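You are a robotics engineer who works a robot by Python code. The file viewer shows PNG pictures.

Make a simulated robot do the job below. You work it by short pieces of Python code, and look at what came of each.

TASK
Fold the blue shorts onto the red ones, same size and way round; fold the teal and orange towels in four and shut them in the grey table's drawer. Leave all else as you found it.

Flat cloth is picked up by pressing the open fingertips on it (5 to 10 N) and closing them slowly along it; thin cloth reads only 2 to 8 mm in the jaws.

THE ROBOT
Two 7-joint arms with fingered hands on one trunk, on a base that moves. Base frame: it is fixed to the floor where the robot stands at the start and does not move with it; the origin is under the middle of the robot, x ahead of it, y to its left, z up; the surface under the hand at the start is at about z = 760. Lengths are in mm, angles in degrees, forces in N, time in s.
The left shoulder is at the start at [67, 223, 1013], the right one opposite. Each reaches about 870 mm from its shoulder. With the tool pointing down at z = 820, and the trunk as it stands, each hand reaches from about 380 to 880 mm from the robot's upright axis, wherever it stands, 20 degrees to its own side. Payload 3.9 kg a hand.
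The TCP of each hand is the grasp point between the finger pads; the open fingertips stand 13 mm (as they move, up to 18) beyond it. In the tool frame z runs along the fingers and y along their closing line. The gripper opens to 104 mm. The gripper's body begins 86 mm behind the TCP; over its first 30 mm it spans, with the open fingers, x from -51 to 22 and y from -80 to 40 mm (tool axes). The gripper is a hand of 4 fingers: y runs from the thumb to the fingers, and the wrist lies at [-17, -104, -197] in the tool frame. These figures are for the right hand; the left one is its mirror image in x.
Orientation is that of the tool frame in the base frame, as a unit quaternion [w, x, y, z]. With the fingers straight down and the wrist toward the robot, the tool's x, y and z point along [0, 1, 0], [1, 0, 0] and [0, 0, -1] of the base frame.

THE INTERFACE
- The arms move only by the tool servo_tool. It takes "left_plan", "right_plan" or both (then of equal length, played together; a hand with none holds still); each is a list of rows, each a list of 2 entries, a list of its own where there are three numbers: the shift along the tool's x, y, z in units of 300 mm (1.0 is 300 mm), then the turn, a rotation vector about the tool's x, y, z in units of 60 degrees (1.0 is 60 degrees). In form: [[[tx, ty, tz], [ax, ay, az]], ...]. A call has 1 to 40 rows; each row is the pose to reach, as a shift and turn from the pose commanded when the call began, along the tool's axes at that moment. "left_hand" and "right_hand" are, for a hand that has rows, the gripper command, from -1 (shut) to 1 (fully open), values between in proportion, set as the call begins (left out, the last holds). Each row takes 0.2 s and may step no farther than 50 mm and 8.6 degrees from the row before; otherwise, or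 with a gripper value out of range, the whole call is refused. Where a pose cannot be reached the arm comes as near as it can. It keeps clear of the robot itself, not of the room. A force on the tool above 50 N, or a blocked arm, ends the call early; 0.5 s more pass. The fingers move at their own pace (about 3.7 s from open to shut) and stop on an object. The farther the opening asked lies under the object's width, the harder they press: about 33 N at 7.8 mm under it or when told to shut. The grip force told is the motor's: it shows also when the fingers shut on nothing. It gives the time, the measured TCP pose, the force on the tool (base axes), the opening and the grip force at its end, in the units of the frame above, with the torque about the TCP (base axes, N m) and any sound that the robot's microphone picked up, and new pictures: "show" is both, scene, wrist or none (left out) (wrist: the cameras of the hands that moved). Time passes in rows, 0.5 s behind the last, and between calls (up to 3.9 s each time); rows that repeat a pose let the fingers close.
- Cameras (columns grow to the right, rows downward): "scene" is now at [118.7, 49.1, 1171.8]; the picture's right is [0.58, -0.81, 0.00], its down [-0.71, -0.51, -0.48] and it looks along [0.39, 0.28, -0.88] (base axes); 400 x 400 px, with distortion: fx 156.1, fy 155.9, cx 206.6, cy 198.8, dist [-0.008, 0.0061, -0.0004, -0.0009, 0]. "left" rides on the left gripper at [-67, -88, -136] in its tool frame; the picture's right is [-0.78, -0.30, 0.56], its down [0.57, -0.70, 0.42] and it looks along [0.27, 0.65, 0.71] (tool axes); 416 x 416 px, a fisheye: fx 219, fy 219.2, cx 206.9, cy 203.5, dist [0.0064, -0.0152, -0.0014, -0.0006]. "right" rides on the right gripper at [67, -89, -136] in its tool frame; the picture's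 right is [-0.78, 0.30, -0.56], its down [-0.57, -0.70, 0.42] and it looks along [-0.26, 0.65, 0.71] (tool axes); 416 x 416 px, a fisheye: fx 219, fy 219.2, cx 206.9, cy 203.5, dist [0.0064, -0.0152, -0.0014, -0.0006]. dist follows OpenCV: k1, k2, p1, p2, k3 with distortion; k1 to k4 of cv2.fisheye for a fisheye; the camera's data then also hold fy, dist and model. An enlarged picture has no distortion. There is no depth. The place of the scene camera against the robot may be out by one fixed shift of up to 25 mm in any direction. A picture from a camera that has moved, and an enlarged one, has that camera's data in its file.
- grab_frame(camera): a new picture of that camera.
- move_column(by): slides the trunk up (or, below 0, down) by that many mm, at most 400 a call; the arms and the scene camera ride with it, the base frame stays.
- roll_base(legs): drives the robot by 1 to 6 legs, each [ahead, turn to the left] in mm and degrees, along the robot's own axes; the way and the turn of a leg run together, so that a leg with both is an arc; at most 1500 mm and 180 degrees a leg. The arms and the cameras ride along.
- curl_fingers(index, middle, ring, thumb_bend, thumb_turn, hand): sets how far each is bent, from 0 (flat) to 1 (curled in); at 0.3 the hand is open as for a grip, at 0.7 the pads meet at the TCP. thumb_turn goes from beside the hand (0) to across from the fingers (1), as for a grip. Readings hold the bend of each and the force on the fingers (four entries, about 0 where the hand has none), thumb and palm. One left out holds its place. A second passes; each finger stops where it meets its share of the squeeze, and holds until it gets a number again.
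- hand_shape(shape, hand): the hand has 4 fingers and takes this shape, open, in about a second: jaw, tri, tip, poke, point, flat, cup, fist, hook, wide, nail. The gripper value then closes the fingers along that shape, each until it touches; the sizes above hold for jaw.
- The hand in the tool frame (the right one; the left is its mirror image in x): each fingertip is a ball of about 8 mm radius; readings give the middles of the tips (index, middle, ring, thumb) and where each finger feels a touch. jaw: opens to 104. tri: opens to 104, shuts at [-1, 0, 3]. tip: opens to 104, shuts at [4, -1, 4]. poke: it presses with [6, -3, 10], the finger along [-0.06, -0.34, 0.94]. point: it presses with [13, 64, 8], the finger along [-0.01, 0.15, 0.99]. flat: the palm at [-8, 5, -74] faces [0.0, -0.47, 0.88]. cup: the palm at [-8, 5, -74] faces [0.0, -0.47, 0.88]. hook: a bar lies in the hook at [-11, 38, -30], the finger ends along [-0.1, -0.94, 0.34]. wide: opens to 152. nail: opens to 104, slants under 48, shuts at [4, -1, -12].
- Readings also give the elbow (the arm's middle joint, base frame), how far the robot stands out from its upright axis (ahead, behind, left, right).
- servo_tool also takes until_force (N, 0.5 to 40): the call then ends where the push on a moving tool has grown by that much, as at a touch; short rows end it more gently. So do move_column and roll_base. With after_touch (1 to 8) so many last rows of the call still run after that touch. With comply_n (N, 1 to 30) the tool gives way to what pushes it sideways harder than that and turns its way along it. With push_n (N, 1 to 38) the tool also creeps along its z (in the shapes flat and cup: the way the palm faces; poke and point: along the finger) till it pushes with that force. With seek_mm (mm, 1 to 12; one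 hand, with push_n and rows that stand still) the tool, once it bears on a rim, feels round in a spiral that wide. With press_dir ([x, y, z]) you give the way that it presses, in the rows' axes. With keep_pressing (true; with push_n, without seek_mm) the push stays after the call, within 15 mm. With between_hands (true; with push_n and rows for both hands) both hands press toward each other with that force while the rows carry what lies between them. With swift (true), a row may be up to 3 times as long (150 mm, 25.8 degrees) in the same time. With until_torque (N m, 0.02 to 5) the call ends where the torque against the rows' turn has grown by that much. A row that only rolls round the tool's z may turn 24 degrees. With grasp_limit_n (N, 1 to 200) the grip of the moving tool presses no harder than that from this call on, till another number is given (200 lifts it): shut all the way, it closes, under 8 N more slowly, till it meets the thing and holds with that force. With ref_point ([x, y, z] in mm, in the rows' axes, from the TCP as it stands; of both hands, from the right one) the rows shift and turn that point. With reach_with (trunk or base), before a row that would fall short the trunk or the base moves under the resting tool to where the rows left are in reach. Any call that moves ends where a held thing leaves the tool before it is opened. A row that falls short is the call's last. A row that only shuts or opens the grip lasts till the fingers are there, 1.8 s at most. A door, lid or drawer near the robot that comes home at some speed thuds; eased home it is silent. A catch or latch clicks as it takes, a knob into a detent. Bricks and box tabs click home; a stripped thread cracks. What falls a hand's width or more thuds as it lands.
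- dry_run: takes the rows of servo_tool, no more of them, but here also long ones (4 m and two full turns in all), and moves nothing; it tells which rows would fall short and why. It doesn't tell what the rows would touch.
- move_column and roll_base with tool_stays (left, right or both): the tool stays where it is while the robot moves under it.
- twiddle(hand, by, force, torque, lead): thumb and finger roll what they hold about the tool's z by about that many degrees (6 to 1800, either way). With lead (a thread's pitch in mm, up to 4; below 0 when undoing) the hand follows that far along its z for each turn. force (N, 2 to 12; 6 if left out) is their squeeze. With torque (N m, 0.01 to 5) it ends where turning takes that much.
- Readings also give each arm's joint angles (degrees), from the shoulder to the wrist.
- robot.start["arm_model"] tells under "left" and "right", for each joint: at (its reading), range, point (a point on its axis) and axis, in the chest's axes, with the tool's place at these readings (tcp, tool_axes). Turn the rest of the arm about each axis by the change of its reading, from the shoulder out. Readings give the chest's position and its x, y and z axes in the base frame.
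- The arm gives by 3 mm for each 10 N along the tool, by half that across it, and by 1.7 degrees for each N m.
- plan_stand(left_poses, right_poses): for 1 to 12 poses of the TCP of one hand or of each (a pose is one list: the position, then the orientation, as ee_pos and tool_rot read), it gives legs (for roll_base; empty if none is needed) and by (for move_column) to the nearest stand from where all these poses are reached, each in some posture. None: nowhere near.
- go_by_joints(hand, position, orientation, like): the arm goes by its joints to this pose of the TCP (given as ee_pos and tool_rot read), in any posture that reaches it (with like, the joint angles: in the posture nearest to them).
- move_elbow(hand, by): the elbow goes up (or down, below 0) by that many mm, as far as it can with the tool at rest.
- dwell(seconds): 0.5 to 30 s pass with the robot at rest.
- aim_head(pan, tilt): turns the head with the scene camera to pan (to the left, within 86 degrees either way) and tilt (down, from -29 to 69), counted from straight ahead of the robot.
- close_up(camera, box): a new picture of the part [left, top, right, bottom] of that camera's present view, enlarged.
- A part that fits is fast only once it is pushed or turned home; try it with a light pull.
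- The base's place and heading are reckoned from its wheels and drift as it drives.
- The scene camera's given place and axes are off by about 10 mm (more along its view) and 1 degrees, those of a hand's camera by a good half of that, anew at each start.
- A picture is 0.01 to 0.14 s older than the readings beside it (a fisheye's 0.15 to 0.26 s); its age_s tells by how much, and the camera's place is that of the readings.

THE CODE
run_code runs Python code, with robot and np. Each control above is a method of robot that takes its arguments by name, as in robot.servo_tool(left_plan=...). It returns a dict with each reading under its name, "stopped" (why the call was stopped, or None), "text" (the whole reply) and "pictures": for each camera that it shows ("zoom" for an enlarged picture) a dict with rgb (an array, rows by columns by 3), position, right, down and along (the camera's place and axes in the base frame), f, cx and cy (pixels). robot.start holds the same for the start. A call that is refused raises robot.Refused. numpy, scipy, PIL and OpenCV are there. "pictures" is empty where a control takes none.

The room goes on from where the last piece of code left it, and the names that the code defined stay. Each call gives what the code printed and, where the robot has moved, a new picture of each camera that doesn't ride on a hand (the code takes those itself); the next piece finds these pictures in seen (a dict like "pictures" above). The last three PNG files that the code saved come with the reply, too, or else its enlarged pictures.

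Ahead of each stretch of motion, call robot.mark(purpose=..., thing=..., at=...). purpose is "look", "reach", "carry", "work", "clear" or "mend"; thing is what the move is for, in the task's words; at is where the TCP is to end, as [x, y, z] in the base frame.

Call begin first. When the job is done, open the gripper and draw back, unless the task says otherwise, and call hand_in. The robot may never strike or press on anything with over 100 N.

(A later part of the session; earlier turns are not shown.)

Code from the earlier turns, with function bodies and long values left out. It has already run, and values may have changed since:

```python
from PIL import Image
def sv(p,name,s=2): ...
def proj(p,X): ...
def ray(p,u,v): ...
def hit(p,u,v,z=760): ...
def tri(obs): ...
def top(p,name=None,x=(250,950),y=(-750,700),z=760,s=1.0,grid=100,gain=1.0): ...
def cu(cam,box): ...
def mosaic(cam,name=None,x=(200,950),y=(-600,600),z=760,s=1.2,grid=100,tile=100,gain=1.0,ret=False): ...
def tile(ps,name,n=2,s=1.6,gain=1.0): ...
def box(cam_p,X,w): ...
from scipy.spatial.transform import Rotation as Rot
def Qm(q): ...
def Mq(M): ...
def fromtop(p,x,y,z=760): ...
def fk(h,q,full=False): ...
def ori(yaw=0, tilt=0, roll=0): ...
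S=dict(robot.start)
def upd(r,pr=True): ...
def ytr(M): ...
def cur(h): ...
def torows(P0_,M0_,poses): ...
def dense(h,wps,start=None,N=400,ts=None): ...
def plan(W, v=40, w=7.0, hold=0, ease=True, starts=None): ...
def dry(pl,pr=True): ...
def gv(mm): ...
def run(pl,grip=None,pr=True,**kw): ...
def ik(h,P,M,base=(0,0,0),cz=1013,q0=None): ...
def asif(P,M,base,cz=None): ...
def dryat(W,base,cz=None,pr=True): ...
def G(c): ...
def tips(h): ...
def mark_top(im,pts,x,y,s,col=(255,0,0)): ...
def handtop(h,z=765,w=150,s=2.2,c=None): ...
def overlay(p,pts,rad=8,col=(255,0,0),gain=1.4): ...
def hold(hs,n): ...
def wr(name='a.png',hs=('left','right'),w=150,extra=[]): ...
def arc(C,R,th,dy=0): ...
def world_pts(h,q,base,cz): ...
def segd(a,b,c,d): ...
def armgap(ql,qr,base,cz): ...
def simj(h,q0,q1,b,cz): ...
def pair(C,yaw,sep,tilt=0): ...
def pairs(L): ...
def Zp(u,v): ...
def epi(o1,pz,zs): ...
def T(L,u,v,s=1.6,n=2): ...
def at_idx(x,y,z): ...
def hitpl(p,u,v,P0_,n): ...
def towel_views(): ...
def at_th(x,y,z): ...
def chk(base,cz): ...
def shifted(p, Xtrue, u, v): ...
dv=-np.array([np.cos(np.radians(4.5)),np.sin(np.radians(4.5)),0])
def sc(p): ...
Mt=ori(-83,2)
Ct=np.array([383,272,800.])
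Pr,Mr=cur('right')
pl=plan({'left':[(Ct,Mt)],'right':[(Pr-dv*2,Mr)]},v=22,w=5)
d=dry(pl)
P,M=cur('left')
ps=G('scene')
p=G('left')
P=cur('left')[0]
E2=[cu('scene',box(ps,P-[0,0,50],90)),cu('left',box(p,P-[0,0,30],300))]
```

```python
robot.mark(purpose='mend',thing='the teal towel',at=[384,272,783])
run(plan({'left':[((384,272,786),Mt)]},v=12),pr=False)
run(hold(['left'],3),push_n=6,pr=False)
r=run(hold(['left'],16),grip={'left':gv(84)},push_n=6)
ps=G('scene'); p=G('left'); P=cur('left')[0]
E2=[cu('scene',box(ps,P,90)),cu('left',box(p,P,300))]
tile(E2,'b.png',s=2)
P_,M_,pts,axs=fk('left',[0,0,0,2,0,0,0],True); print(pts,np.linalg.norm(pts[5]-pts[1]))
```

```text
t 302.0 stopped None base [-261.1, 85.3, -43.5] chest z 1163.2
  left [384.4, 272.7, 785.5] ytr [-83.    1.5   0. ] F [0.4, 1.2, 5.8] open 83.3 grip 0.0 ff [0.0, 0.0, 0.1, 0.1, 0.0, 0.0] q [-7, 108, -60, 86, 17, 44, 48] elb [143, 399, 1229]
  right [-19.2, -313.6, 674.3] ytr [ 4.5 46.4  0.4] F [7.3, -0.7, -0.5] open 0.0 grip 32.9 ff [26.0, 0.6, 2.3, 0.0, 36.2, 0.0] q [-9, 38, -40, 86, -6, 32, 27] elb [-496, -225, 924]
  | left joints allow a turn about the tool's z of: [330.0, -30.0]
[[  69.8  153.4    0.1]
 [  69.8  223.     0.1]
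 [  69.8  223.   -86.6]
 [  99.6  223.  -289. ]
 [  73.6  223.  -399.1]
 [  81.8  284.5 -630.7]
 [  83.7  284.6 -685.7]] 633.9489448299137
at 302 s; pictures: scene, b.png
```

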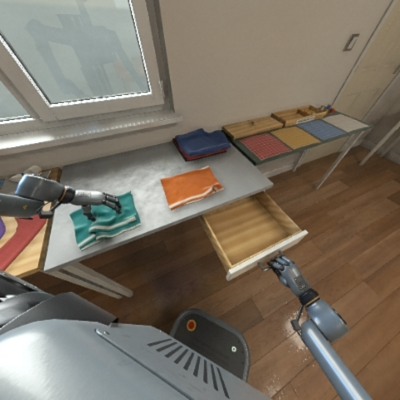

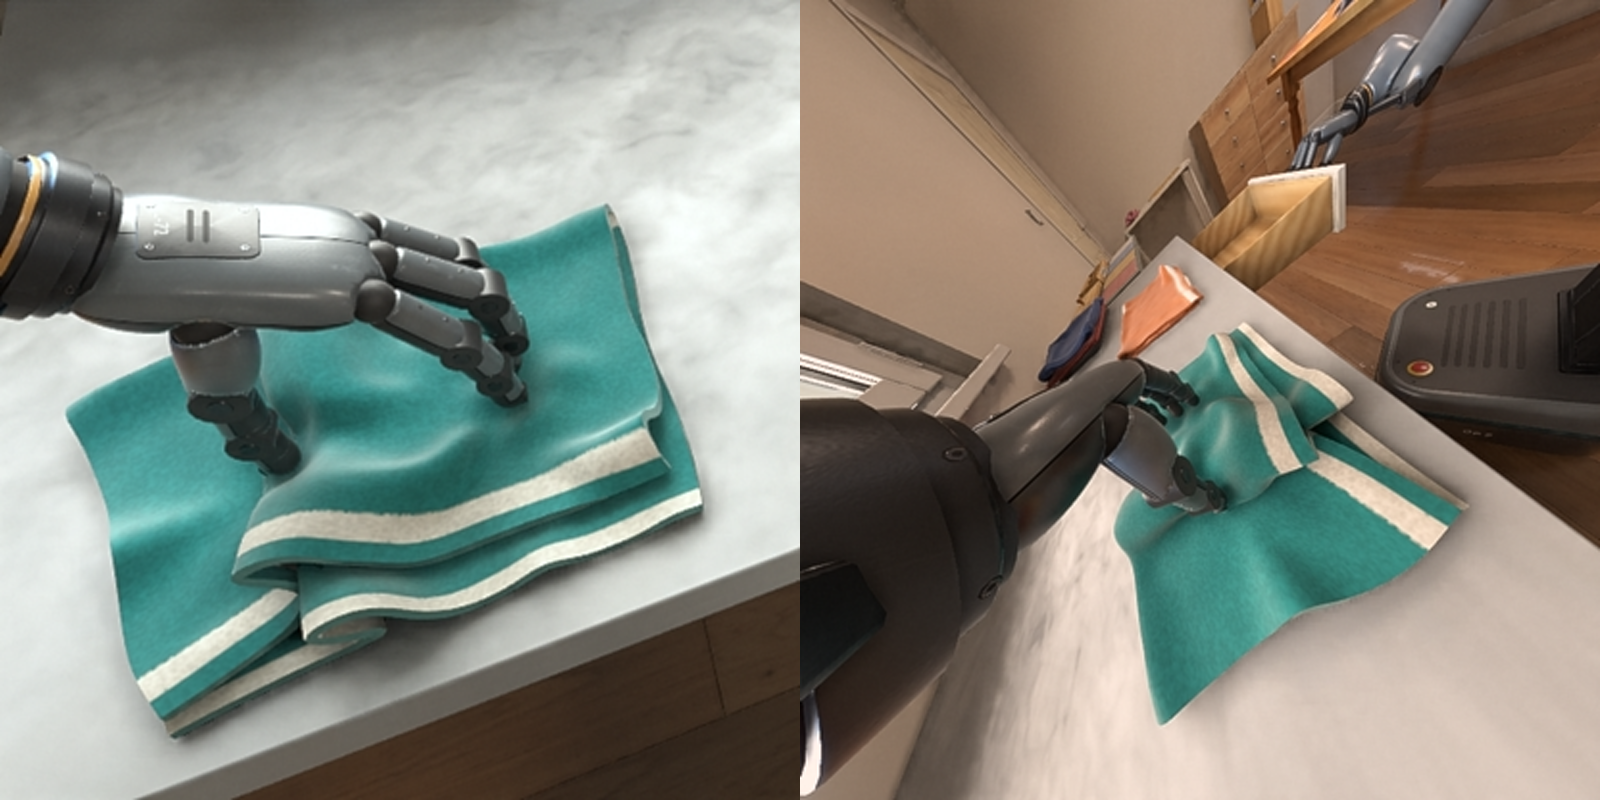

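```python
def two(C,yaw=7,sep=120,leftfar=True,tilt=0):
    # C: middle between the TCPs; fold line along yaw; left hand comes from the left, right from the right
    C=np.asarray(C,float); a=np.array([np.cos(np.radians(yaw)),np.sin(np.radians(yaw)),0]); s=1 if leftfar else -1
    return {'left':(C+a*s*sep/2,ori(yaw-90,2+tilt)),'right':(C-a*s*sep/2,ori(yaw+90,2-tilt))}
def ps_(L):
    return robot.plan_stand(left_poses=[list(map(float,w['left'][0]))+list(map(float,Mq(w['left'][1]))) for w in L],right_poses=[list(map(float,w['right'][0]))+list(map(float,Mq(w['right'][1]))) for w in L])['text']
for lf in (True,False):
    te=[two((380,272,780),7,120,lf),two((380,272,920),7,120,lf)]
    og=[two((455,-115,780),7,120,lf),two((455,-115,920),7,120,lf)]
    dr=[two((150,-200,900),4.5,120,lf),two((150,-430,780),4.5,120,lf),two((150,-320,670),4.5,120,lf),two((150,-170,780),4.5,120,lf)]
    for nm,L in dict(te=te,og=og,dr=dr,ogdr=og+dr,all=te+og+dr).items(): print(lf,nm,ps_(L))
```

```text
True te legs: [[0.0, 76.0], [309.2, 0.0], [0.0, -76.0]]
by: 0.0
True og legs: [[0.0, 26.6], [335.4, 0.0], [0.0, -26.6]]
by: 0.0
True dr legs: [[150.0, 0.0]]
by: -100.0
True ogdr legs: [[0.0, 45.0], [318.2, 0.0], [0.0, -45.0]]
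by: -200.0
True all legs: [[0.0, 56.3], [270.4, 0.0], [0.0, -56.3]]
by: -100.0
False te legs: [[0.0, 76.0], [309.2, 0.0], [0.0, -46.0]]
by: 0.0
False og legs: [[0.0, 36.9], [375.0, 0.0], [0.0, -21.9]]
by: 0.0
False dr legs: [[150.0, 0.0], [0.0, 15.0]]
by: -100.0
False ogdr legs: [[0.0, -21.8], [403.9, 0.0], [0.0, 81.8]]
by: 0.0
False all legs: None
by: None
at 302 s; pictures: scene
```

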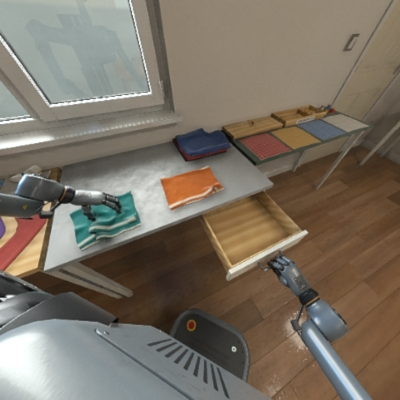

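```python
def seqik(h,seq,base,cz,q,start=None,n=4):
    P0,M0_=start or seq[0]; out=[]
    for P,M in seq:
        for s in np.arange(1,n+1)/n:
            Pi=np.array(P0)+(np.array(P)-P0)*s; Mi=M0_@Rot.from_rotvec(Rot.from_matrix(M0_.T@M).as_rotvec()*s).as_matrix()
            q,e=ik(h,Pi,Mi,base,cz,q)
        P0,M0_=np.array(P,float),M; out.append((np.round(q).astype(int).tolist(),round(e,1)))
    return out
def WW(L): return {h:[w[h] for w in L] for h in('left','right')}
def test(L,base,cz,q0=[30,60,-60,90,0,0,80],pre=None):
    W=WW(L)
    for h in W:
        o=seqik(h,W[h],base,cz,q0); print('  ',h,o)
b=(-60,70,2)
L=[two((380,272,860)),two((380,272,780)),two((380,272,930))]
pre_={'left':((384,272,860),ori(-70,2)),'right':((380,-60,880),ori(60,10))}
dryat(WW([pre_]+L),b,1163); test(L,b,1163)
for b in [(-60,70,-35),(-60,70,-45),(-100,50,-35)]:
    L=[two((350,-60,930),-10),two((150,-300,900),4.5),two((150,-455,790),4.5),two((150,-350,670),4.5,tilt=15),two((150,-330,850),4.5),two((455,-115,860)),two((455,-115,780)),two((455,-115,930)),two((150,-160,900),4.5),two((150,-160,790),4.5),two((150,-265,670),4.5,tilt=-15)]
    pre_={'left':((384,150,930),ori(-70,2)),'right':((250,-250,880),ori(50,10))}
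    dryat(WW([pre_]+L),b,1163); test(L,b,1163)
```

```text
(-60, 70, 2) 1163 every row is in reach
   left [([60, 78, -82, 93, -46, 49, 98], 0.0), ([53, 70, -84, 86, -46, 44, 90], 0.0), ([66, 83, -80, 97, -46, 55, 103], 0.0)]
   right [([108, 24, -122, 100, -3, 9, 101], 0.0), ([96, 18, -123, 92, -6, 6, 96], 0.0), ([118, 28, -121, 104, -1, 14, 106], 0.0)]
(-60, 70, -35) 1163 left hand would fall short: row 4 (row 4: the arm would meet the robot's body; short by 42.0 mm and 0.0 degrees; another posture of the arm reaches the last pose; with reach_with the robot looks for a place from which the rows are in reach)
   left [([60, 90, -73, 115, -63, 39, 138], 0.0), ([136, 17, -138, 111, -14, -12, 170], 0.0), ([110, -10, -142, 60, -6, 3, 165], 0.0), ([90, -2, -145, 75, -24, -36, 164], 0.0), ([127, 10, -138, 102, -8, -14, 163], 0.0), ([91, 74, -122, 97, -31, 15, 123], 0.0), ([75, 68, -114, 90, -29, 11, 114], 0.0), ([104, 78, -127, 100, -35, 22, 131], 0.0), ([133, 40, -145, 140, -10, -28, 143], 0.0), ([111, 28, -145, 128, -16, -40, 144], 0.0), ([103, -1, -145, 88, 11, -13, 138], 0.0)]
   right [([97, 44, -103, 106, -41, 37, 114], 0.0), ([83, 95, -109, 117, -46, 67, 65], 0.0), ([71, 79, -112, 79, -37, 74, 38], 0.0), ([67, 70, -119, 94, -56, 39, 59], 0.0), ([80, 90, -113, 109, -45, 65, 57], 0.0), ([88, 25, -105, 63, -30, 63, 78], 0.0), ([80, 18, -107, 54, -30, 61, 72], 0.0), ([94, 29, -102, 68, -29, 66, 83], 0.0), ([89, 85, -114, 134, -52, 49, 86], 0.0), ([77, 72, -118, 122, -56, 37, 79], 0.0), ([53, 63, -109, 84, -31, 59, 37], 0.0)]
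(-60, 70, -45) 1163 left hand would fall short: row 3, 4, 5, 6 (row 3: joint 5, 7 at its end (1 is at the shoulder); short by 7.0 mm and 1.0 degrees; another posture of the arm reaches the last pose; with reach_with the robot looks for a place from which the rows are in reach)
   left [([36, 108, -57, 123, -52, 32, 129], 0.0), ([136, 26, -145, 121, -8, -18, 162], 0.0), ([112, 2, -144, 75, 1, -6, 159], 0.0), ([88, 9, -145, 84, -22, -44, 160], 0.0), ([126, 21, -143, 112, -3, -21, 157], 0.0), ([100, 89, -139, 107, -17, 10, 106], 0.0), ([71, 84, -116, 102, -11, 5, 94], 0.0), ([116, 94, -145, 107, -36, 20, 128], 0.0), ([122, 64, -145, 130, -54, -3, 170], 58.6), ([99, 48, -144, 135, -14, -47, 127], 0.0), ([95, 17, -140, 99, 18, -24, 122], 0.0)]
   right [([100, 31, -102, 97, -36, 40, 108], 0.0), ([87, 78, -108, 109, -43, 68, 66], 0.0), ([74, 63, -111, 70, -38, 78, 40], 0.0), ([71, 56, -118, 86, -55, 45, 59], 0.0), ([83, 74, -111, 101, -43, 67, 58], 0.0), ([90, 7, -105, 46, -28, 70, 74], 0.0), ([81, -2, -109, 32, -27, 71, 67], 0.0), ([96, 12, -102, 52, -27, 73, 79], 0.0), ([92, 69, -111, 126, -48, 50, 84], 0.0), ([80, 58, -116, 115, -53, 42, 78], 0.0), ([58, 50, -110, 75, -33, 65, 41], 0.0)]
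(-100, 50, -35) 1163 every row is in reach
   left [([57, 91, -72, 109, -56, 41, 127], 0.0), ([133, 24, -141, 111, -23, -10, 170], 0.0), ([107, -2, -139, 63, -15, 3, 165], 0.0), ([89, 5, -145, 75, -32, -35, 166], 0.0), ([124, 17, -140, 102, -19, -12, 167], 0.0), ([85, 76, -115, 91, -30, 22, 117], 0.0), ([71, 69, -109, 84, -25, 17, 107], 0.0), ([95, 80, -118, 93, -35, 28, 125], 0.0), ([127, 53, -145, 128, -50, -6, 170], 30.3), ([102, 45, -142, 128, -18, -34, 127], 0.0), ([98, 9, -143, 91, 13, -14, 126], 0.0)]
   right [([99, 36, -104, 97, -36, 38, 112], 0.0), ([86, 86, -110, 114, -43, 64, 69], 0.0), ([72, 74, -112, 78, -36, 72, 42], 0.0), ([70, 63, -119, 91, -54, 39, 63], 0.0), ([82, 82, -113, 107, -42, 62, 61], 0.0), ([88, 14, -106, 48, -26, 67, 76], 0.0), ([80, 6, -110, 35, -25, 67, 69], 0.0), ([95, 19, -103, 54, -25, 70, 81], 0.0), ([93, 74, -114, 129, -47, 45, 89], 0.0), ([80, 63, -118, 118, -51, 36, 82], 0.0), ([55, 57, -109, 81, -30, 58, 41], 0.0)]
at 302 s; pictures: scene
```

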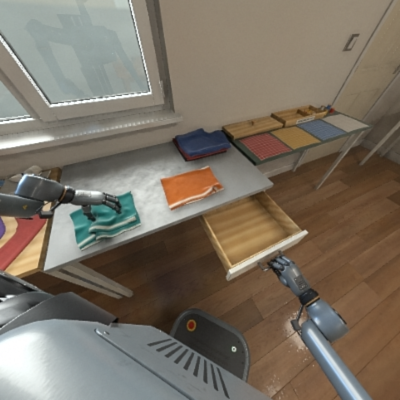

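```python
Pr,Mr=cur('right'); Pl,Ml=cur('left')
robot.mark(purpose='clear',thing="the handle of the grey table's drawer",at=[27,-246,880])
run({'right':[(Pr-dv*3,Mr)]*5,'left':[(Pl+[0,0,z_],Ml) for z_ in (3,8,14,20,26)]},grip={'right':gv(34)},pr=True)
W={'right':[(Pr-Mr[:,2]*45+[0,0,2],Mr),((-60,-305,790),ori(15,32)),((20,-250,880),ori(45,4))],'left':[(Pl+[0,0,38],Ml),(Pl+[0,10,52],Ml),(Pl+[0,30,65],Ml)]}
pl=plan(W,v=32,w=7); d=dry(pl)
```

```text
t 304.2 stopped None base [-261.2, 85.3, -43.5] chest z 1163.0
  left [384.4, 272.5, 808.7] ytr [-83.    2.1  -0. ] F [0.0, 0.3, 0.2] open 85.4 grip 0.1 ff [0.0, 0.0, 0.0, 0.0, 0.0, 0.1] q [-7, 112, -60, 88, 19, 46, 48] elb [141, 394, 1248]
  right [-20.8, -313.4, 677.0] ytr [ 4.8 46.7 -0.1] F [-5.7, 0.7, -1.6] open 34.6 grip 0.0 ff [0.0, 6.1, 0.0, 0.0, 0.1, 0.0] q [-10, 38, -40, 86, -6, 32, 26] elb [-497, -224, 924]
  | left joints allow a turn about the tool's z of: [340.0, -40.0] | right joints allow a turn about the tool's z of: [70.0, -230.0]
every row is in reach
left fingertips at the last pose, as now bent (base frame): [[380.0, 251.0, 848.0], [402.0, 254.0, 848.0], [425.0, 257.0, 852.0], [378.0, 353.0, 846.0]]
right fingertips at the last pose, as now bent (base frame): [[33.0, -225.0, 879.0], [47.0, -240.0, 880.0], [62.0, -255.0, 882.0], [4.0, -268.0, 876.0]]
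at 304 s; pictures: scene
```

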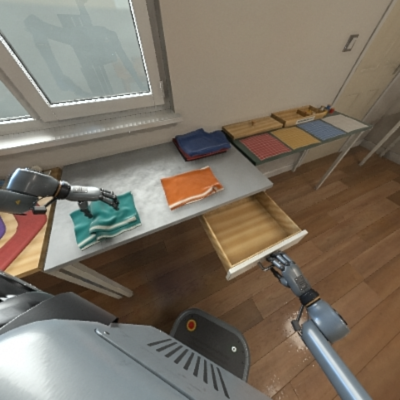

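```python
r=run(pl)
if not r['stopped']:
    robot.mark(purpose='reach',thing='the teal towel',at=[330,55,880])
    r=upd(robot.roll_base(legs=[[166,52]],tool_stays='left'))
    ps=G('scene')
    E2=[cu('scene',box(ps,[380,272,770],120)),G('right'),G('left'),ps]
    tile(E2,'b.png',s=1.8)
```

```text
t 307.0 stopped None base [-261.2, 85.3, -43.5] chest z 1164.0
  left [384.7, 302.9, 850.0] ytr [-83.    1.4  -0.2] F [-0.1, 0.3, -0.2] open 85.4 grip 0.1 ff [0.0, 0.1, 0.0, 0.0, 0.1, 0.0] q [-8, 120, -64, 89, 24, 52, 46] elb [134, 382, 1282]
  right [22.7, -249.5, 881.3] ytr [44.9  3.8  0.1] F [0.2, 0.3, -0.3] open 34.6 grip 0.2 ff [0.1, 0.1, 0.0, 0.0, 0.0, 0.0] q [76, 70, -96, 109, -53, 34, 118] elb [-359, -424, 1194]
  | left joints allow a turn about the tool's z of: [360.0, -50.0] | right joints allow a turn about the tool's z of: [30.0, -360.0]
t 314.9 stopped None base [-105.8, 38.2, 10.1] chest z 1164.0
  left [380.0, 313.4, 849.8] ytr [-81.1   1.3  -0.1] F [-0.3, 0.0, 0.1] open 85.4 grip 0.0 ff [0.0, 0.0, 0.0, 0.1, 0.0, 0.0] q [46, 65, -58, 82, -62, 64, 99] elb [57, 524, 1099]
  right [331.8, 66.0, 882.1] ytr [98.8  3.9  0.2] F [0.3, 0.4, -0.1] open 34.6 grip 0.1 ff [0.0, 0.1, 0.1, 0.1, 0.0, 0.0] q [76, 70, -96, 109, -53, 34, 117] elb [245, -344, 1193]
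at 315 s; pictures: scene, b.png
```

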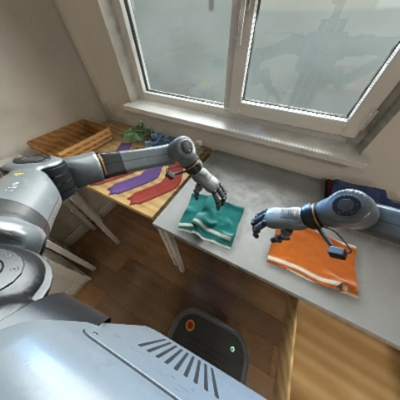

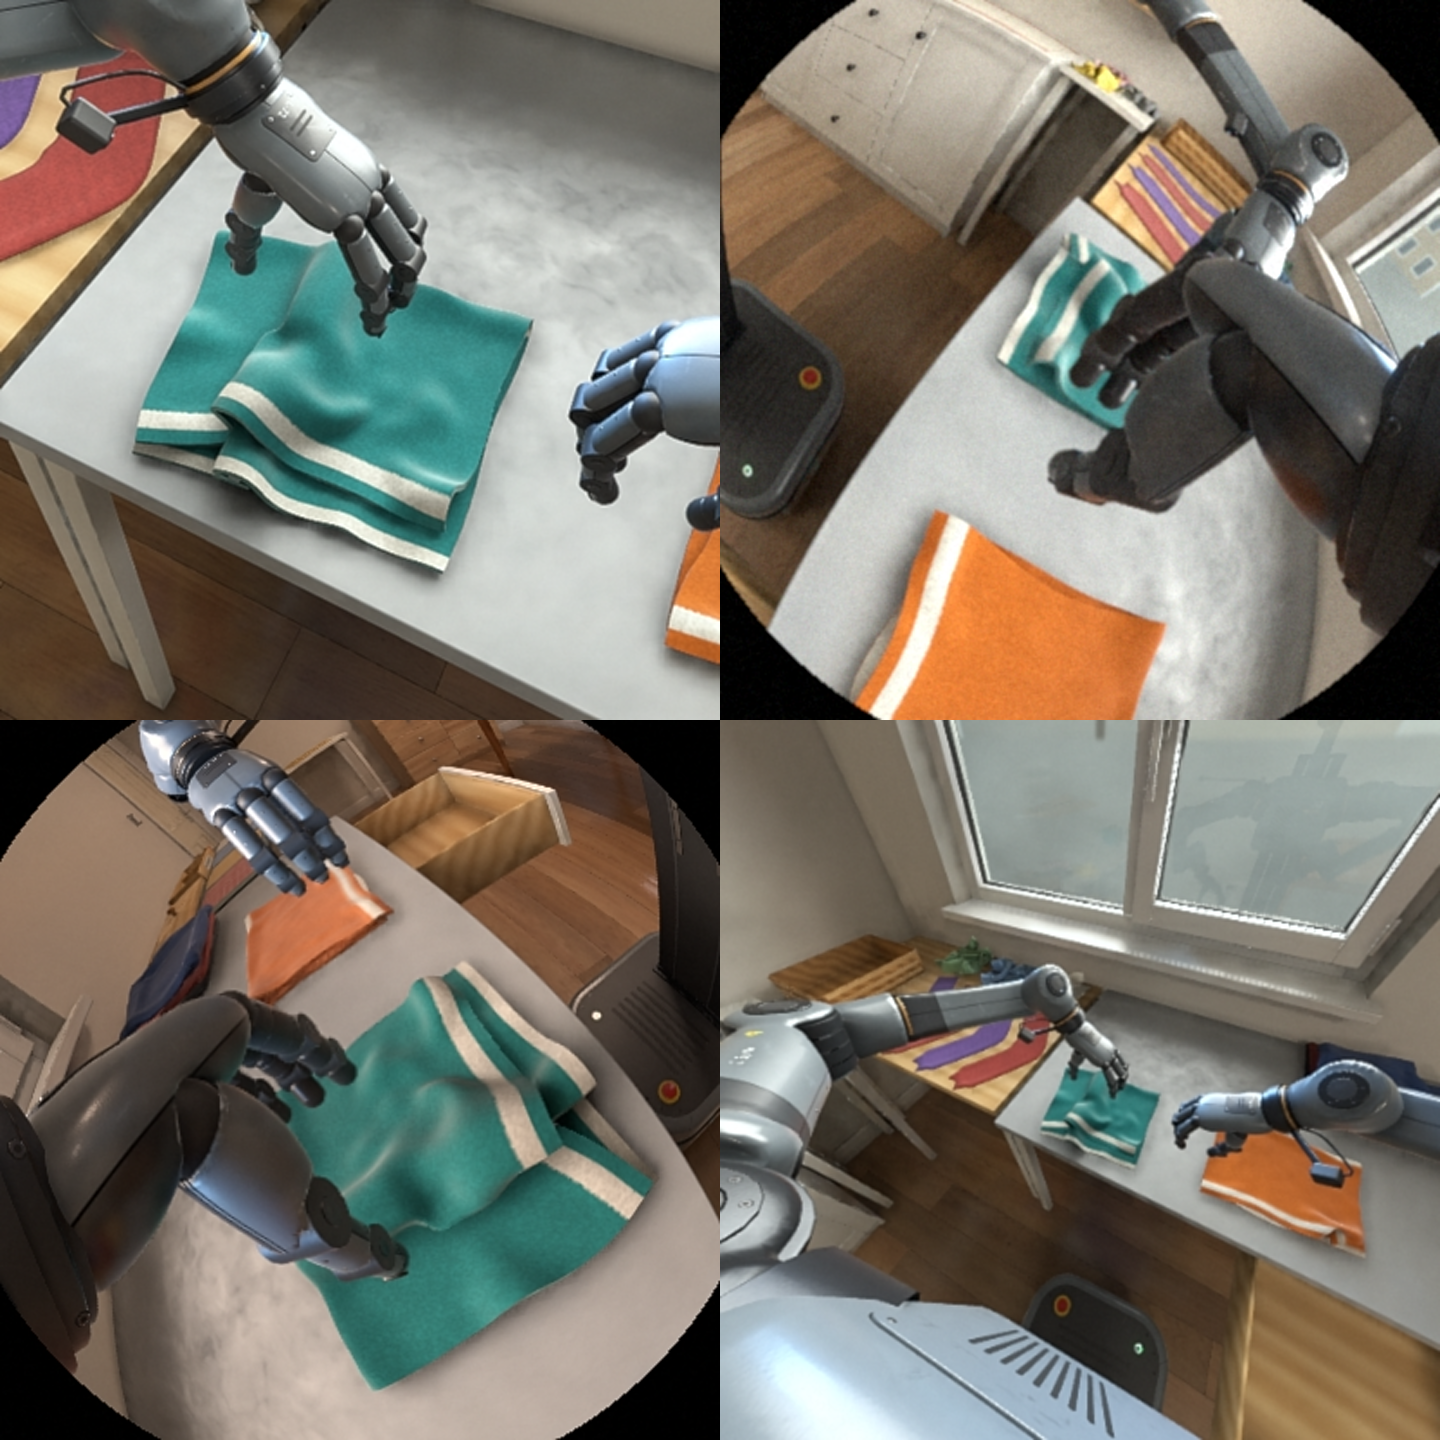

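```python
ps=G('scene'); z=cu('scene',box(ps,[380,280,770],110))
X=(200,560);Y=(100,460)
a=top(z,None,X,Y,768,2.0,50,1.1); b_=top(G('left'),None,X,Y,768,2.0,50,1.3)
Image.fromarray(np.hstack([a,b_])).save('a.png')
tile([overlay(z,np.vstack([tips('left'),tips('right')]),gain=1.1),cu('left',box(G('left'),[290,310,770],130))],'b.png',s=1.8,gain=1.1)
```

```text
at 315 s; pictures: a.png, b.png
```

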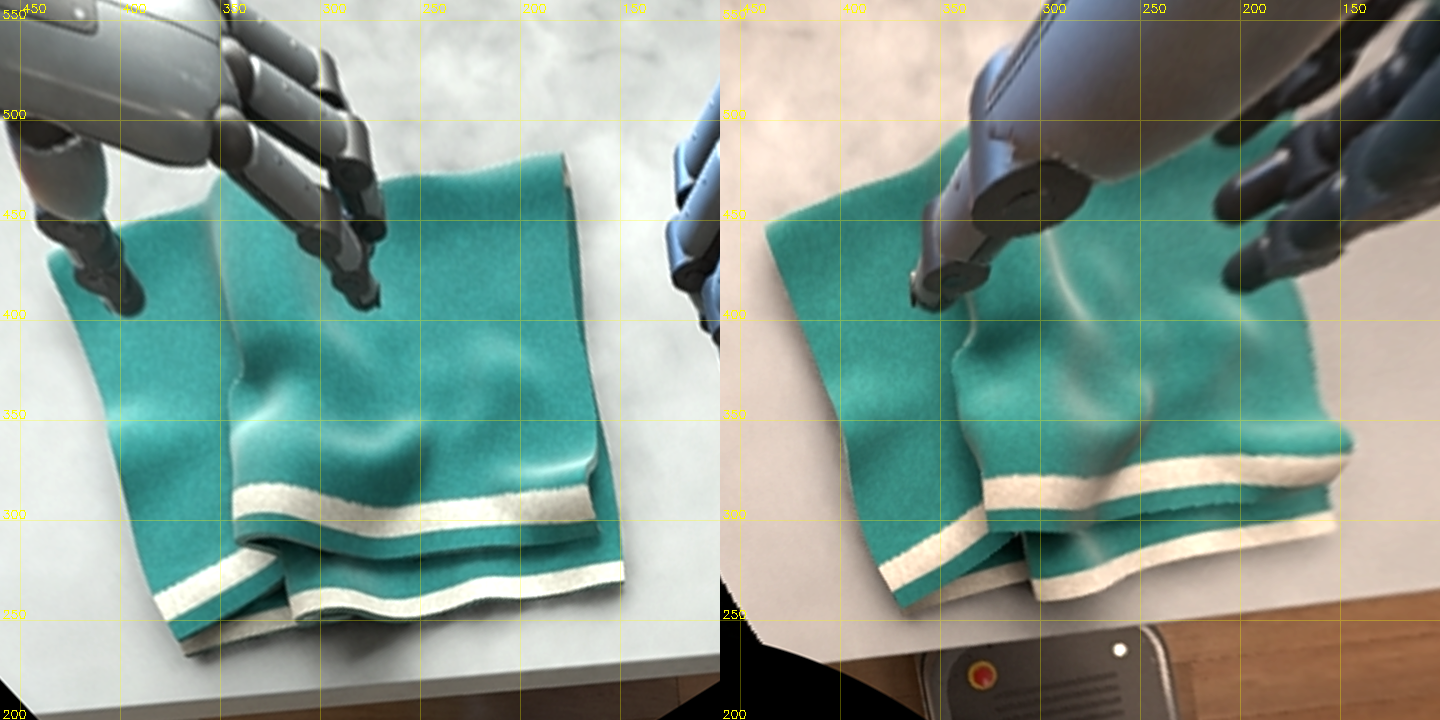

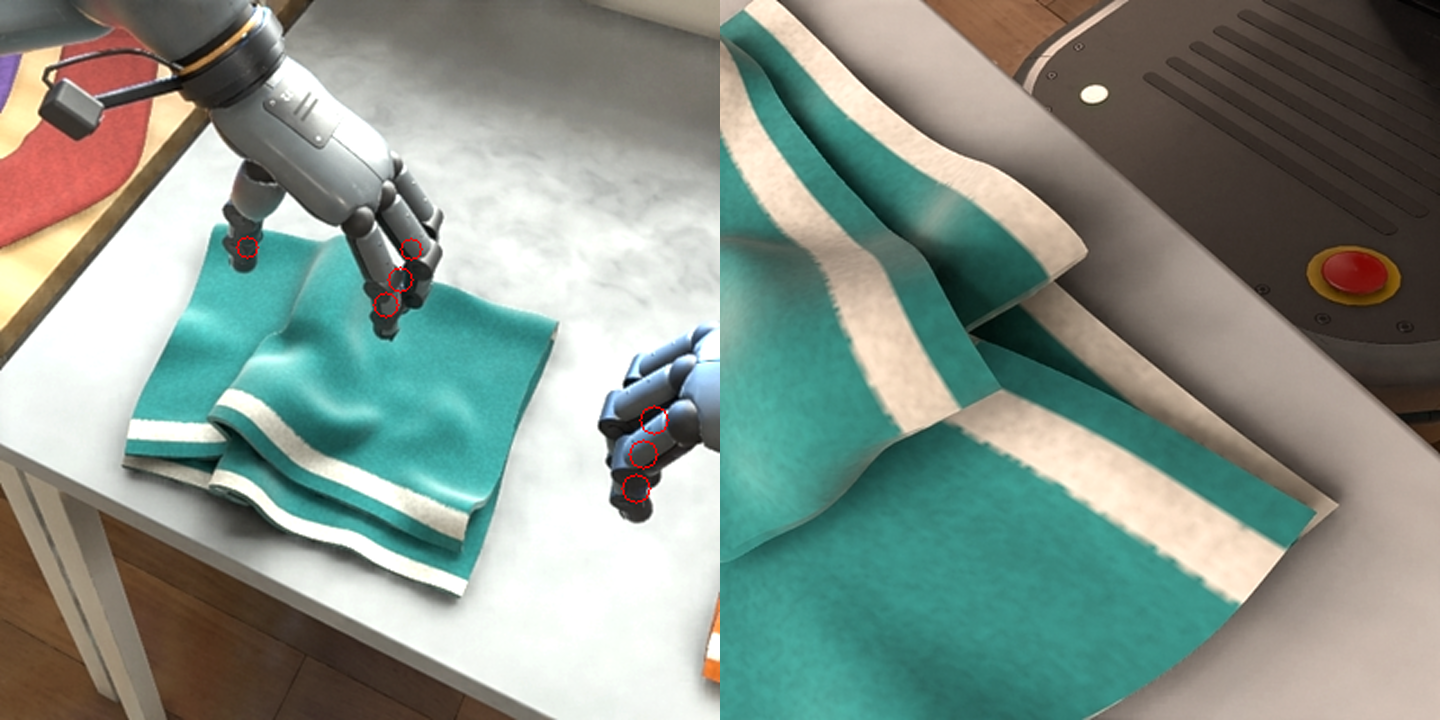

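```python
Ml1=ori(-72,7); Mr1=ori(97,3)
Pl1=np.array([308,367,792.]); Pr1=np.array([332,190,792.])
W={'left':[((330,360,835),ori(-75,5)),(Pl1+[0,0,14],Ml1)],'right':[((332,160,850),Mr1),(Pr1+[0,0,14],Mr1)]}
pl=plan(W,v=13,w=5); print(len(pl['left'])); d=dry(pl)
if 'every row' in d['text']:
    robot.mark(purpose='mend',thing='pull the pleat out of the teal towel',at=[308,367,782])
    run(pl,grip={'left':gv(12),'right':gv(14)})
    ps=G('scene'); z=cu('scene',box(ps,[340,280,770],100))
    tile([z,cu('left',box(G('left'),cur('left')[0],220)),cu('right',box(G('right'),cur('right')[0],220))],'b.png',gain=1.15)
    print(tips('left'),tips('right'))
```

```text
14
every row is in reach
left fingertips at the last pose, as now bent (base frame): [[313.0, 316.0, 808.0], [334.0, 322.0, 808.0], [356.0, 330.0, 812.0], [293.0, 414.0, 797.0]]
right fingertips at the last pose, as now bent (base frame): [[320.0, 213.0, 803.0], [339.0, 216.0, 803.0], [360.0, 218.0, 806.0], [335.0, 164.0, 801.0]]
t 318.0 stopped None base [-105.9, 38.2, 10.1] chest z 1164.0
  left [307.8, 366.9, 805.9] ytr [-72.3   6.8   0.2] F [-0.1, 0.3, -0.1] open 12.0 grip 0.0 ff [0.0, 0.1, 0.0, 0.0, 0.1, 0.1] q [25, 78, -52, 92, -51, 53, 88] elb [-33, 551, 1105]
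  right [331.5, 189.6, 805.4] ytr [96.9  3.  -0.2] F [0.1, 0.4, 0.1] open 14.8 grip 0.0 ff [0.0, 0.0, 0.0, 0.0, 0.0, 0.0] q [78, 42, -102, 90, -58, 24, 130] elb [301, -224, 1149]
  | left joints allow a turn about the tool's z of: [290.0, -40.0] | right joints allow a turn about the tool's z of: [10.0, -360.0]
[[304.4 351.4 803. ]
 [322.9 356.4 803.4]
 [341.2 362.9 808.6]
 [303.1 380.5 800.9]] [[321.8 203.3 801.3]
 [340.4 206.2 801.9]
 [360.6 208.2 805.2]
 [333.4 173.4 800.9]]
at 318 s; pictures: scene, b.png
```

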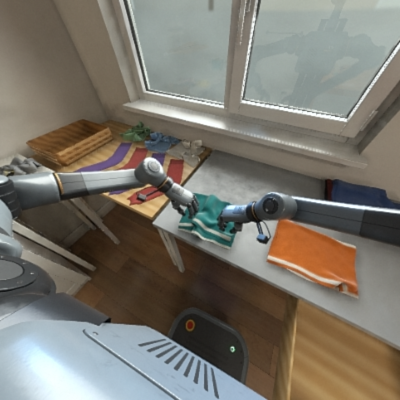

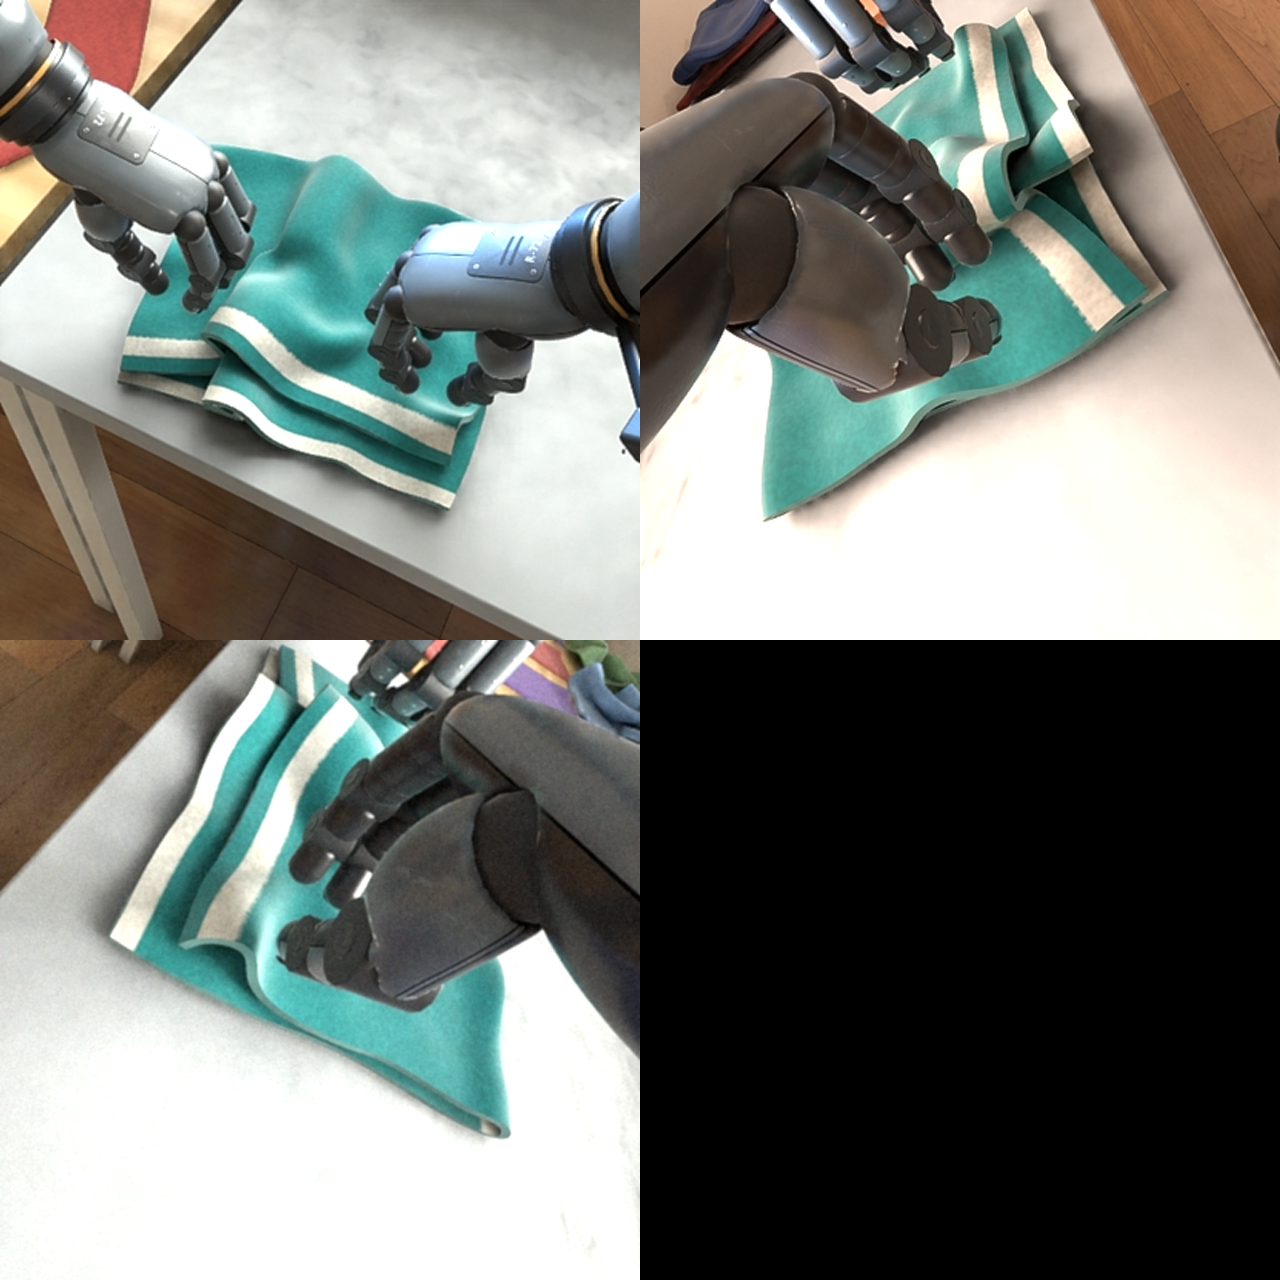

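```python
run(plan({'left':[((308,368,785),Ml1)],'right':[((346,196,785),Mr1)]},v=9,ease=False),pr=False)
run(hold(['left','right'],4),push_n=4.5)
Pl,Ml=cur('left');Pr,Mr=cur('right')
pl=plan({'left':[(Pl+[8,57,0],ori(-82,5))],'right':[(Pr+[0,-4,0],Mr)]},v=8,w=3)
r=run(pl,push_n=4.5)
ps=G('scene'); z=cu('scene',box(ps,[360,290,770],110))
X=(200,560);Y=(110,470)
a=top(z,None,X,Y,768,2.0,50,1.1); b_=top(G('left'),None,X,Y,768,2.0,50,1.3)
Image.fromarray(np.hstack([a,b_])).save('a.png')
```

```text
t 320.4 stopped None base [-105.9, 38.2, 10.1] chest z 1164.2
  left [308.3, 367.4, 784.6] ytr [-71.8   7.3  -0.2] F [-1.1, 0.9, 3.6] open 12.2 grip 0.0 ff [0.0, 0.1, 0.1, 0.0, 0.0, 0.0] q [24, 75, -52, 89, -51, 52, 86] elb [-31, 547, 1091]
  right [346.5, 196.4, 780.5] ytr [96.9  2.9 -0.2] F [0.1, -0.1, 3.3] open 14.7 grip 0.0 ff [0.0, 0.0, 0.0, 0.0, 0.1, 0.1] q [74, 38, -100, 83, -56, 25, 124] elb [300, -213, 1124]
  | left joints allow a turn about the tool's z of: [300.0, -40.0] | right joints allow a turn about the tool's z of: [70.0, -360.0]
t 322.7 stopped None base [-105.9, 38.2, 10.0] chest z 1164.0
  left [316.4, 421.7, 784.0] ytr [-82.2   5.1  -0. ] F [-0.6, -3.4, 6.5] open 12.0 grip 0.1 ff [0.1, 0.0, 0.1, 0.1, 0.1, 0.0] q [30, 72, -54, 75, -52, 67, 75] elb [-6, 542, 1087]
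  right [346.1, 193.2, 780.0] ytr [97.   3.1 -0.2] F [0.1, 0.4, 3.5] open 14.7 grip 9.9 ff [0.0, 0.1, 0.1, 0.0, 0.0, 0.0] q [74, 39, -100, 84, -56, 25, 124] elb [299, -215, 1123]
  | left joints allow a turn about the tool's z of: [270.0, -60.0] | right joints allow a turn about the tool's z of: [70.0, -360.0]
at 323 s; pictures: scene, a.png
```

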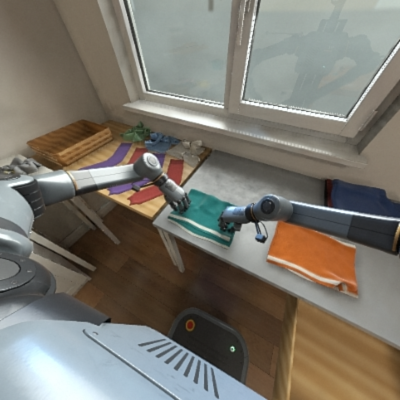

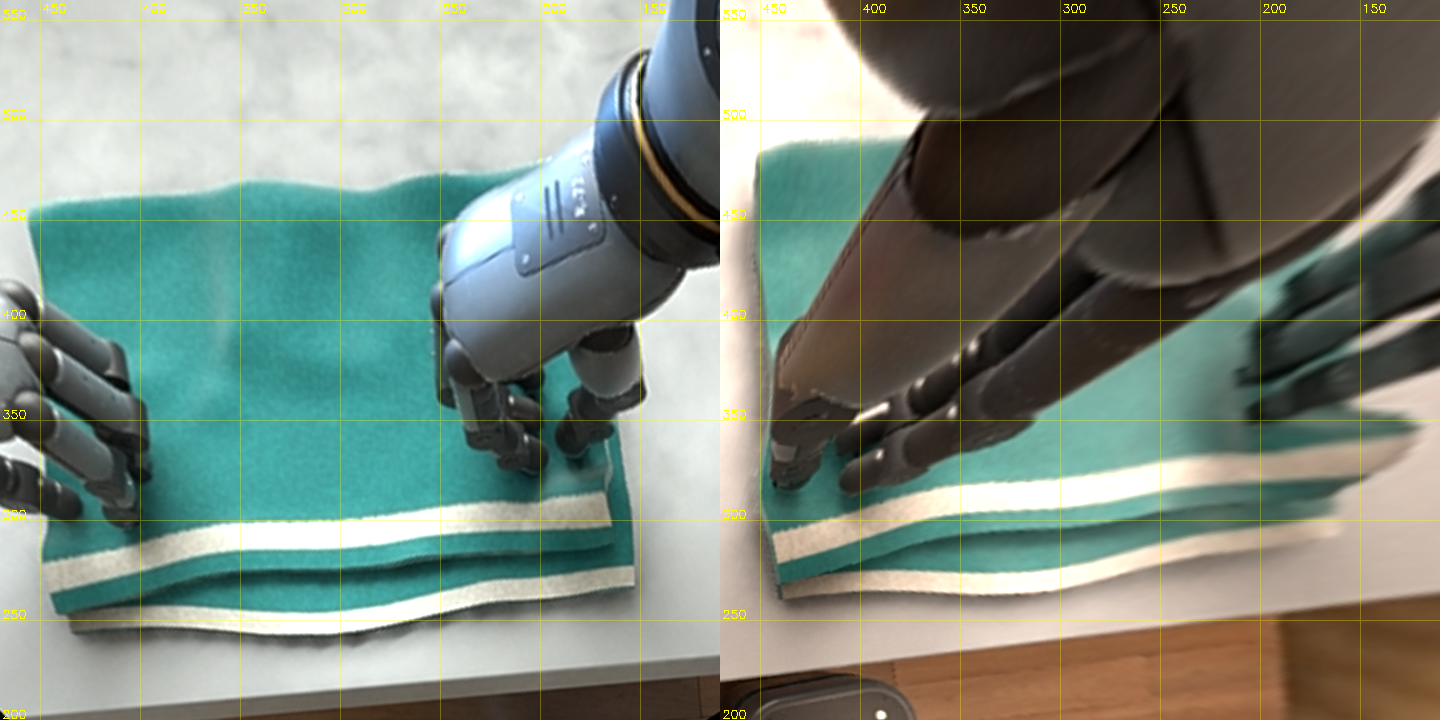

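```python
Pl,Ml=cur('left');Pr,Mr=cur('right')
w=two((382,307.5,803),5,116)
W={'left':[(Pl+[2,0,22],Ml),((405,400,822),ori(-84,3)),((438,345,815),w['left'][1]),w['left']],'right':[(Pr+[0,0,22],Mr),((330,212,815),Mr),((324,265,815),w['right'][1]),(w['right'][0]+[0,-2,0],w['right'][1])]}
pl=plan(W,v=18,w=5); print(len(pl['left'])); d=dry(pl)
if 'every row' in d['text']:
    robot.mark(purpose='reach',thing='the teal towel',at=[440,313,783])
    run({h:pl[h][:2] for h in pl},pr=False)
    run({h:pl[h][2:] for h in pl},grip={'left':gv(70),'right':gv(70)})
    ps=G('scene'); z=cu('scene',box(ps,[380,300,770],110))
    X=(210,570);Y=(125,485)
    a=mark_top(top(G('right'),None,X,Y,768,2.0,50,1.2),tips('right'),X,Y,2.0); b_=mark_top(top(G('left'),None,X,Y,768,2.0,50,1.3),tips('left'),X,Y,2.0)
    Image.fromarray(np.hstack([b_,a])).save('a.png'); sv(overlay(z,np.vstack([tips('left'),tips('right')]),gain=1.1),'b.png',2)
```

```text
14
every row is in reach
left fingertips at the last pose, as now bent (base frame): [[433.0, 300.0, 796.0], [452.0, 302.0, 796.0], [472.0, 304.0, 800.0], [439.0, 329.0, 796.0]]
right fingertips at the last pose, as now bent (base frame): [[315.0, 310.0, 798.0], [334.0, 313.0, 798.0], [353.0, 311.0, 800.0], [324.0, 292.0, 799.0]]
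t 327.1 stopped None base [-105.9, 38.2, 10.1] chest z 1163.9
  left [439.7, 312.5, 801.5] ytr [-85.2   1.6   0. ] F [-0.1, 0.2, 0.1] open 69.7 grip 0.2 ff [0.0, 0.1, 0.0, 0.0, 0.0, 0.0] q [52, 50, -62, 58, -62, 69, 87] elb [116, 474, 1069]
  right [324.0, 301.4, 803.7] ytr [95.   2.   0.4] F [0.3, 0.2, -0.3] open 71.1 grip 0.0 ff [0.0, 0.1, 0.0, 0.0, 0.0, 0.0] q [84, 21, -104, 72, -55, 24, 138] elb [303, -114, 1143]
  | left joints allow a turn about the tool's z of: [160.0, -60.0] | right joints allow a turn about the tool's z of: [20.0, -60.0]
at 327 s; pictures: scene, a.png, b.png
```

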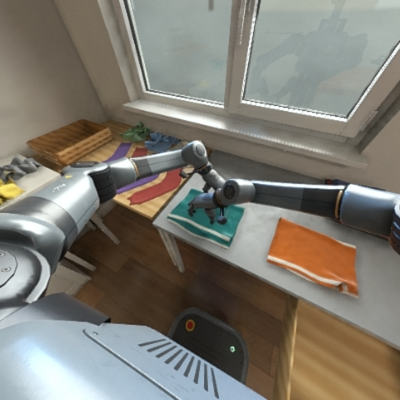

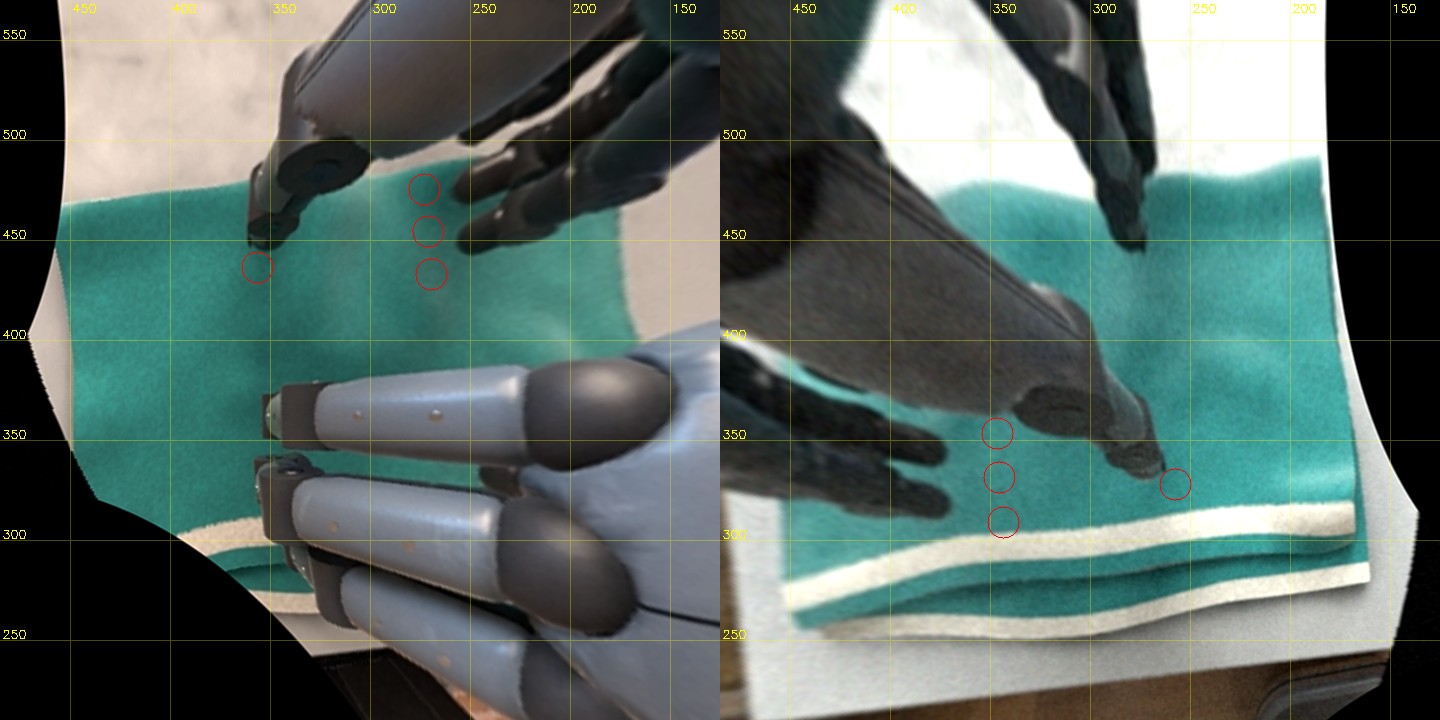

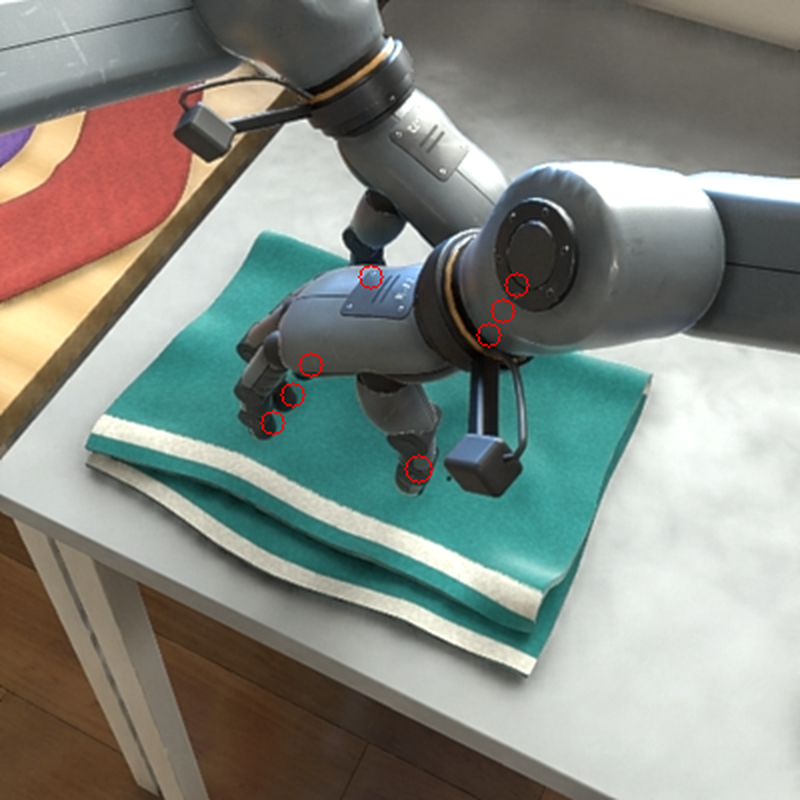

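```python
Ml,Mr=w['left'][1],w['right'][1]
pl=plan({'left':[((436,312.5,784),Ml)],'right':[((321,305,782),Mr)]},v=8,ease=False); d=dry(pl,False)
print(d['text'][:100])
run(pl,pr=False)
run(hold(['left','right'],4),push_n=7.5)
robot.mark(purpose='work',thing='fold the teal towel in four',at=[436,312,782])
r=run(hold(['left','right'],12),grip={'left':-1,'right':-1},push_n=7.5,grasp_limit_n=20)
ps=G('scene'); z=cu('scene',box(ps,[380,300,770],100))
tile([z,cu('left',box(G('left'),cur('left')[0],280)),cu('right',box(G('right'),cur('right')[0],280))],'b.png',gain=1.15); print(S['left_fingertips'],S['right_fingertips'])
```

```text
every row is in reach
left fingertips at the last pose, as now bent (base frame): [[429.0, 270.0, 78
t 329.2 stopped None base [-105.9, 38.2, 10.1] chest z 1164.3
  left [436.1, 312.1, 783.1] ytr [-85.2   2.1   0. ] F [0.5, 1.4, 5.3] open 69.3 grip 0.1 ff [0.0, 0.0, 0.0, 0.0, 0.0, 0.1] q [50, 48, -62, 56, -61, 69, 84] elb [115, 470, 1060]
  right [322.0, 305.3, 779.3] ytr [95.   2.1 -0.2] F [-0.4, -0.2, 7.2] open 70.3 grip 0.1 ff [0.1, 0.0, 0.0, 0.1, 0.1, 0.0] q [81, 19, -104, 69, -55, 23, 136] elb [299, -107, 1125]
  | left joints allow a turn about the tool's z of: [70.0, -50.0] | right joints allow a turn about the tool's z of: [20.0, -60.0]
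t 334.8 stopped None base [-105.8, 38.2, 10.0] chest z 1164.1
  left [435.2, 310.9, 784.2] ytr [-85.1   2.3   0. ] F [-1.1, -0.8, 7.1] open 0.0 grip 19.8 ff [0.0, 0.0, 0.0, 0.0, 0.0, 0.0] q [50, 49, -62, 56, -61, 68, 84] elb [114, 471, 1060]
  right [321.9, 305.5, 780.0] ytr [95.1  2.4 -0.3] F [1.5, 0.8, 8.2] open 0.0 grip 20.7 ff [0.1, 0.0, 0.0, 0.0, 0.0, 0.1] q [81, 19, -104, 69, -55, 23, 136] elb [299, -107, 1126]
  | left joints allow a turn about the tool's z of: [70.0, -50.0] | right joints allow a turn about the tool's z of: [20.0, -60.0]
[[-5.7, 2.0, 3.7], [10.9, 2.4, 4.7], [29.1, 1.1, 0.8], [0.9, -19.2, 2.6]] [[6.9, -1.4, 2.7], [-11.1, 3.1, 6.1], [-29.4, 1.1, 0.7], [-3.3, -20.4, 3.6]]
at 335 s; pictures: scene, b.png
```

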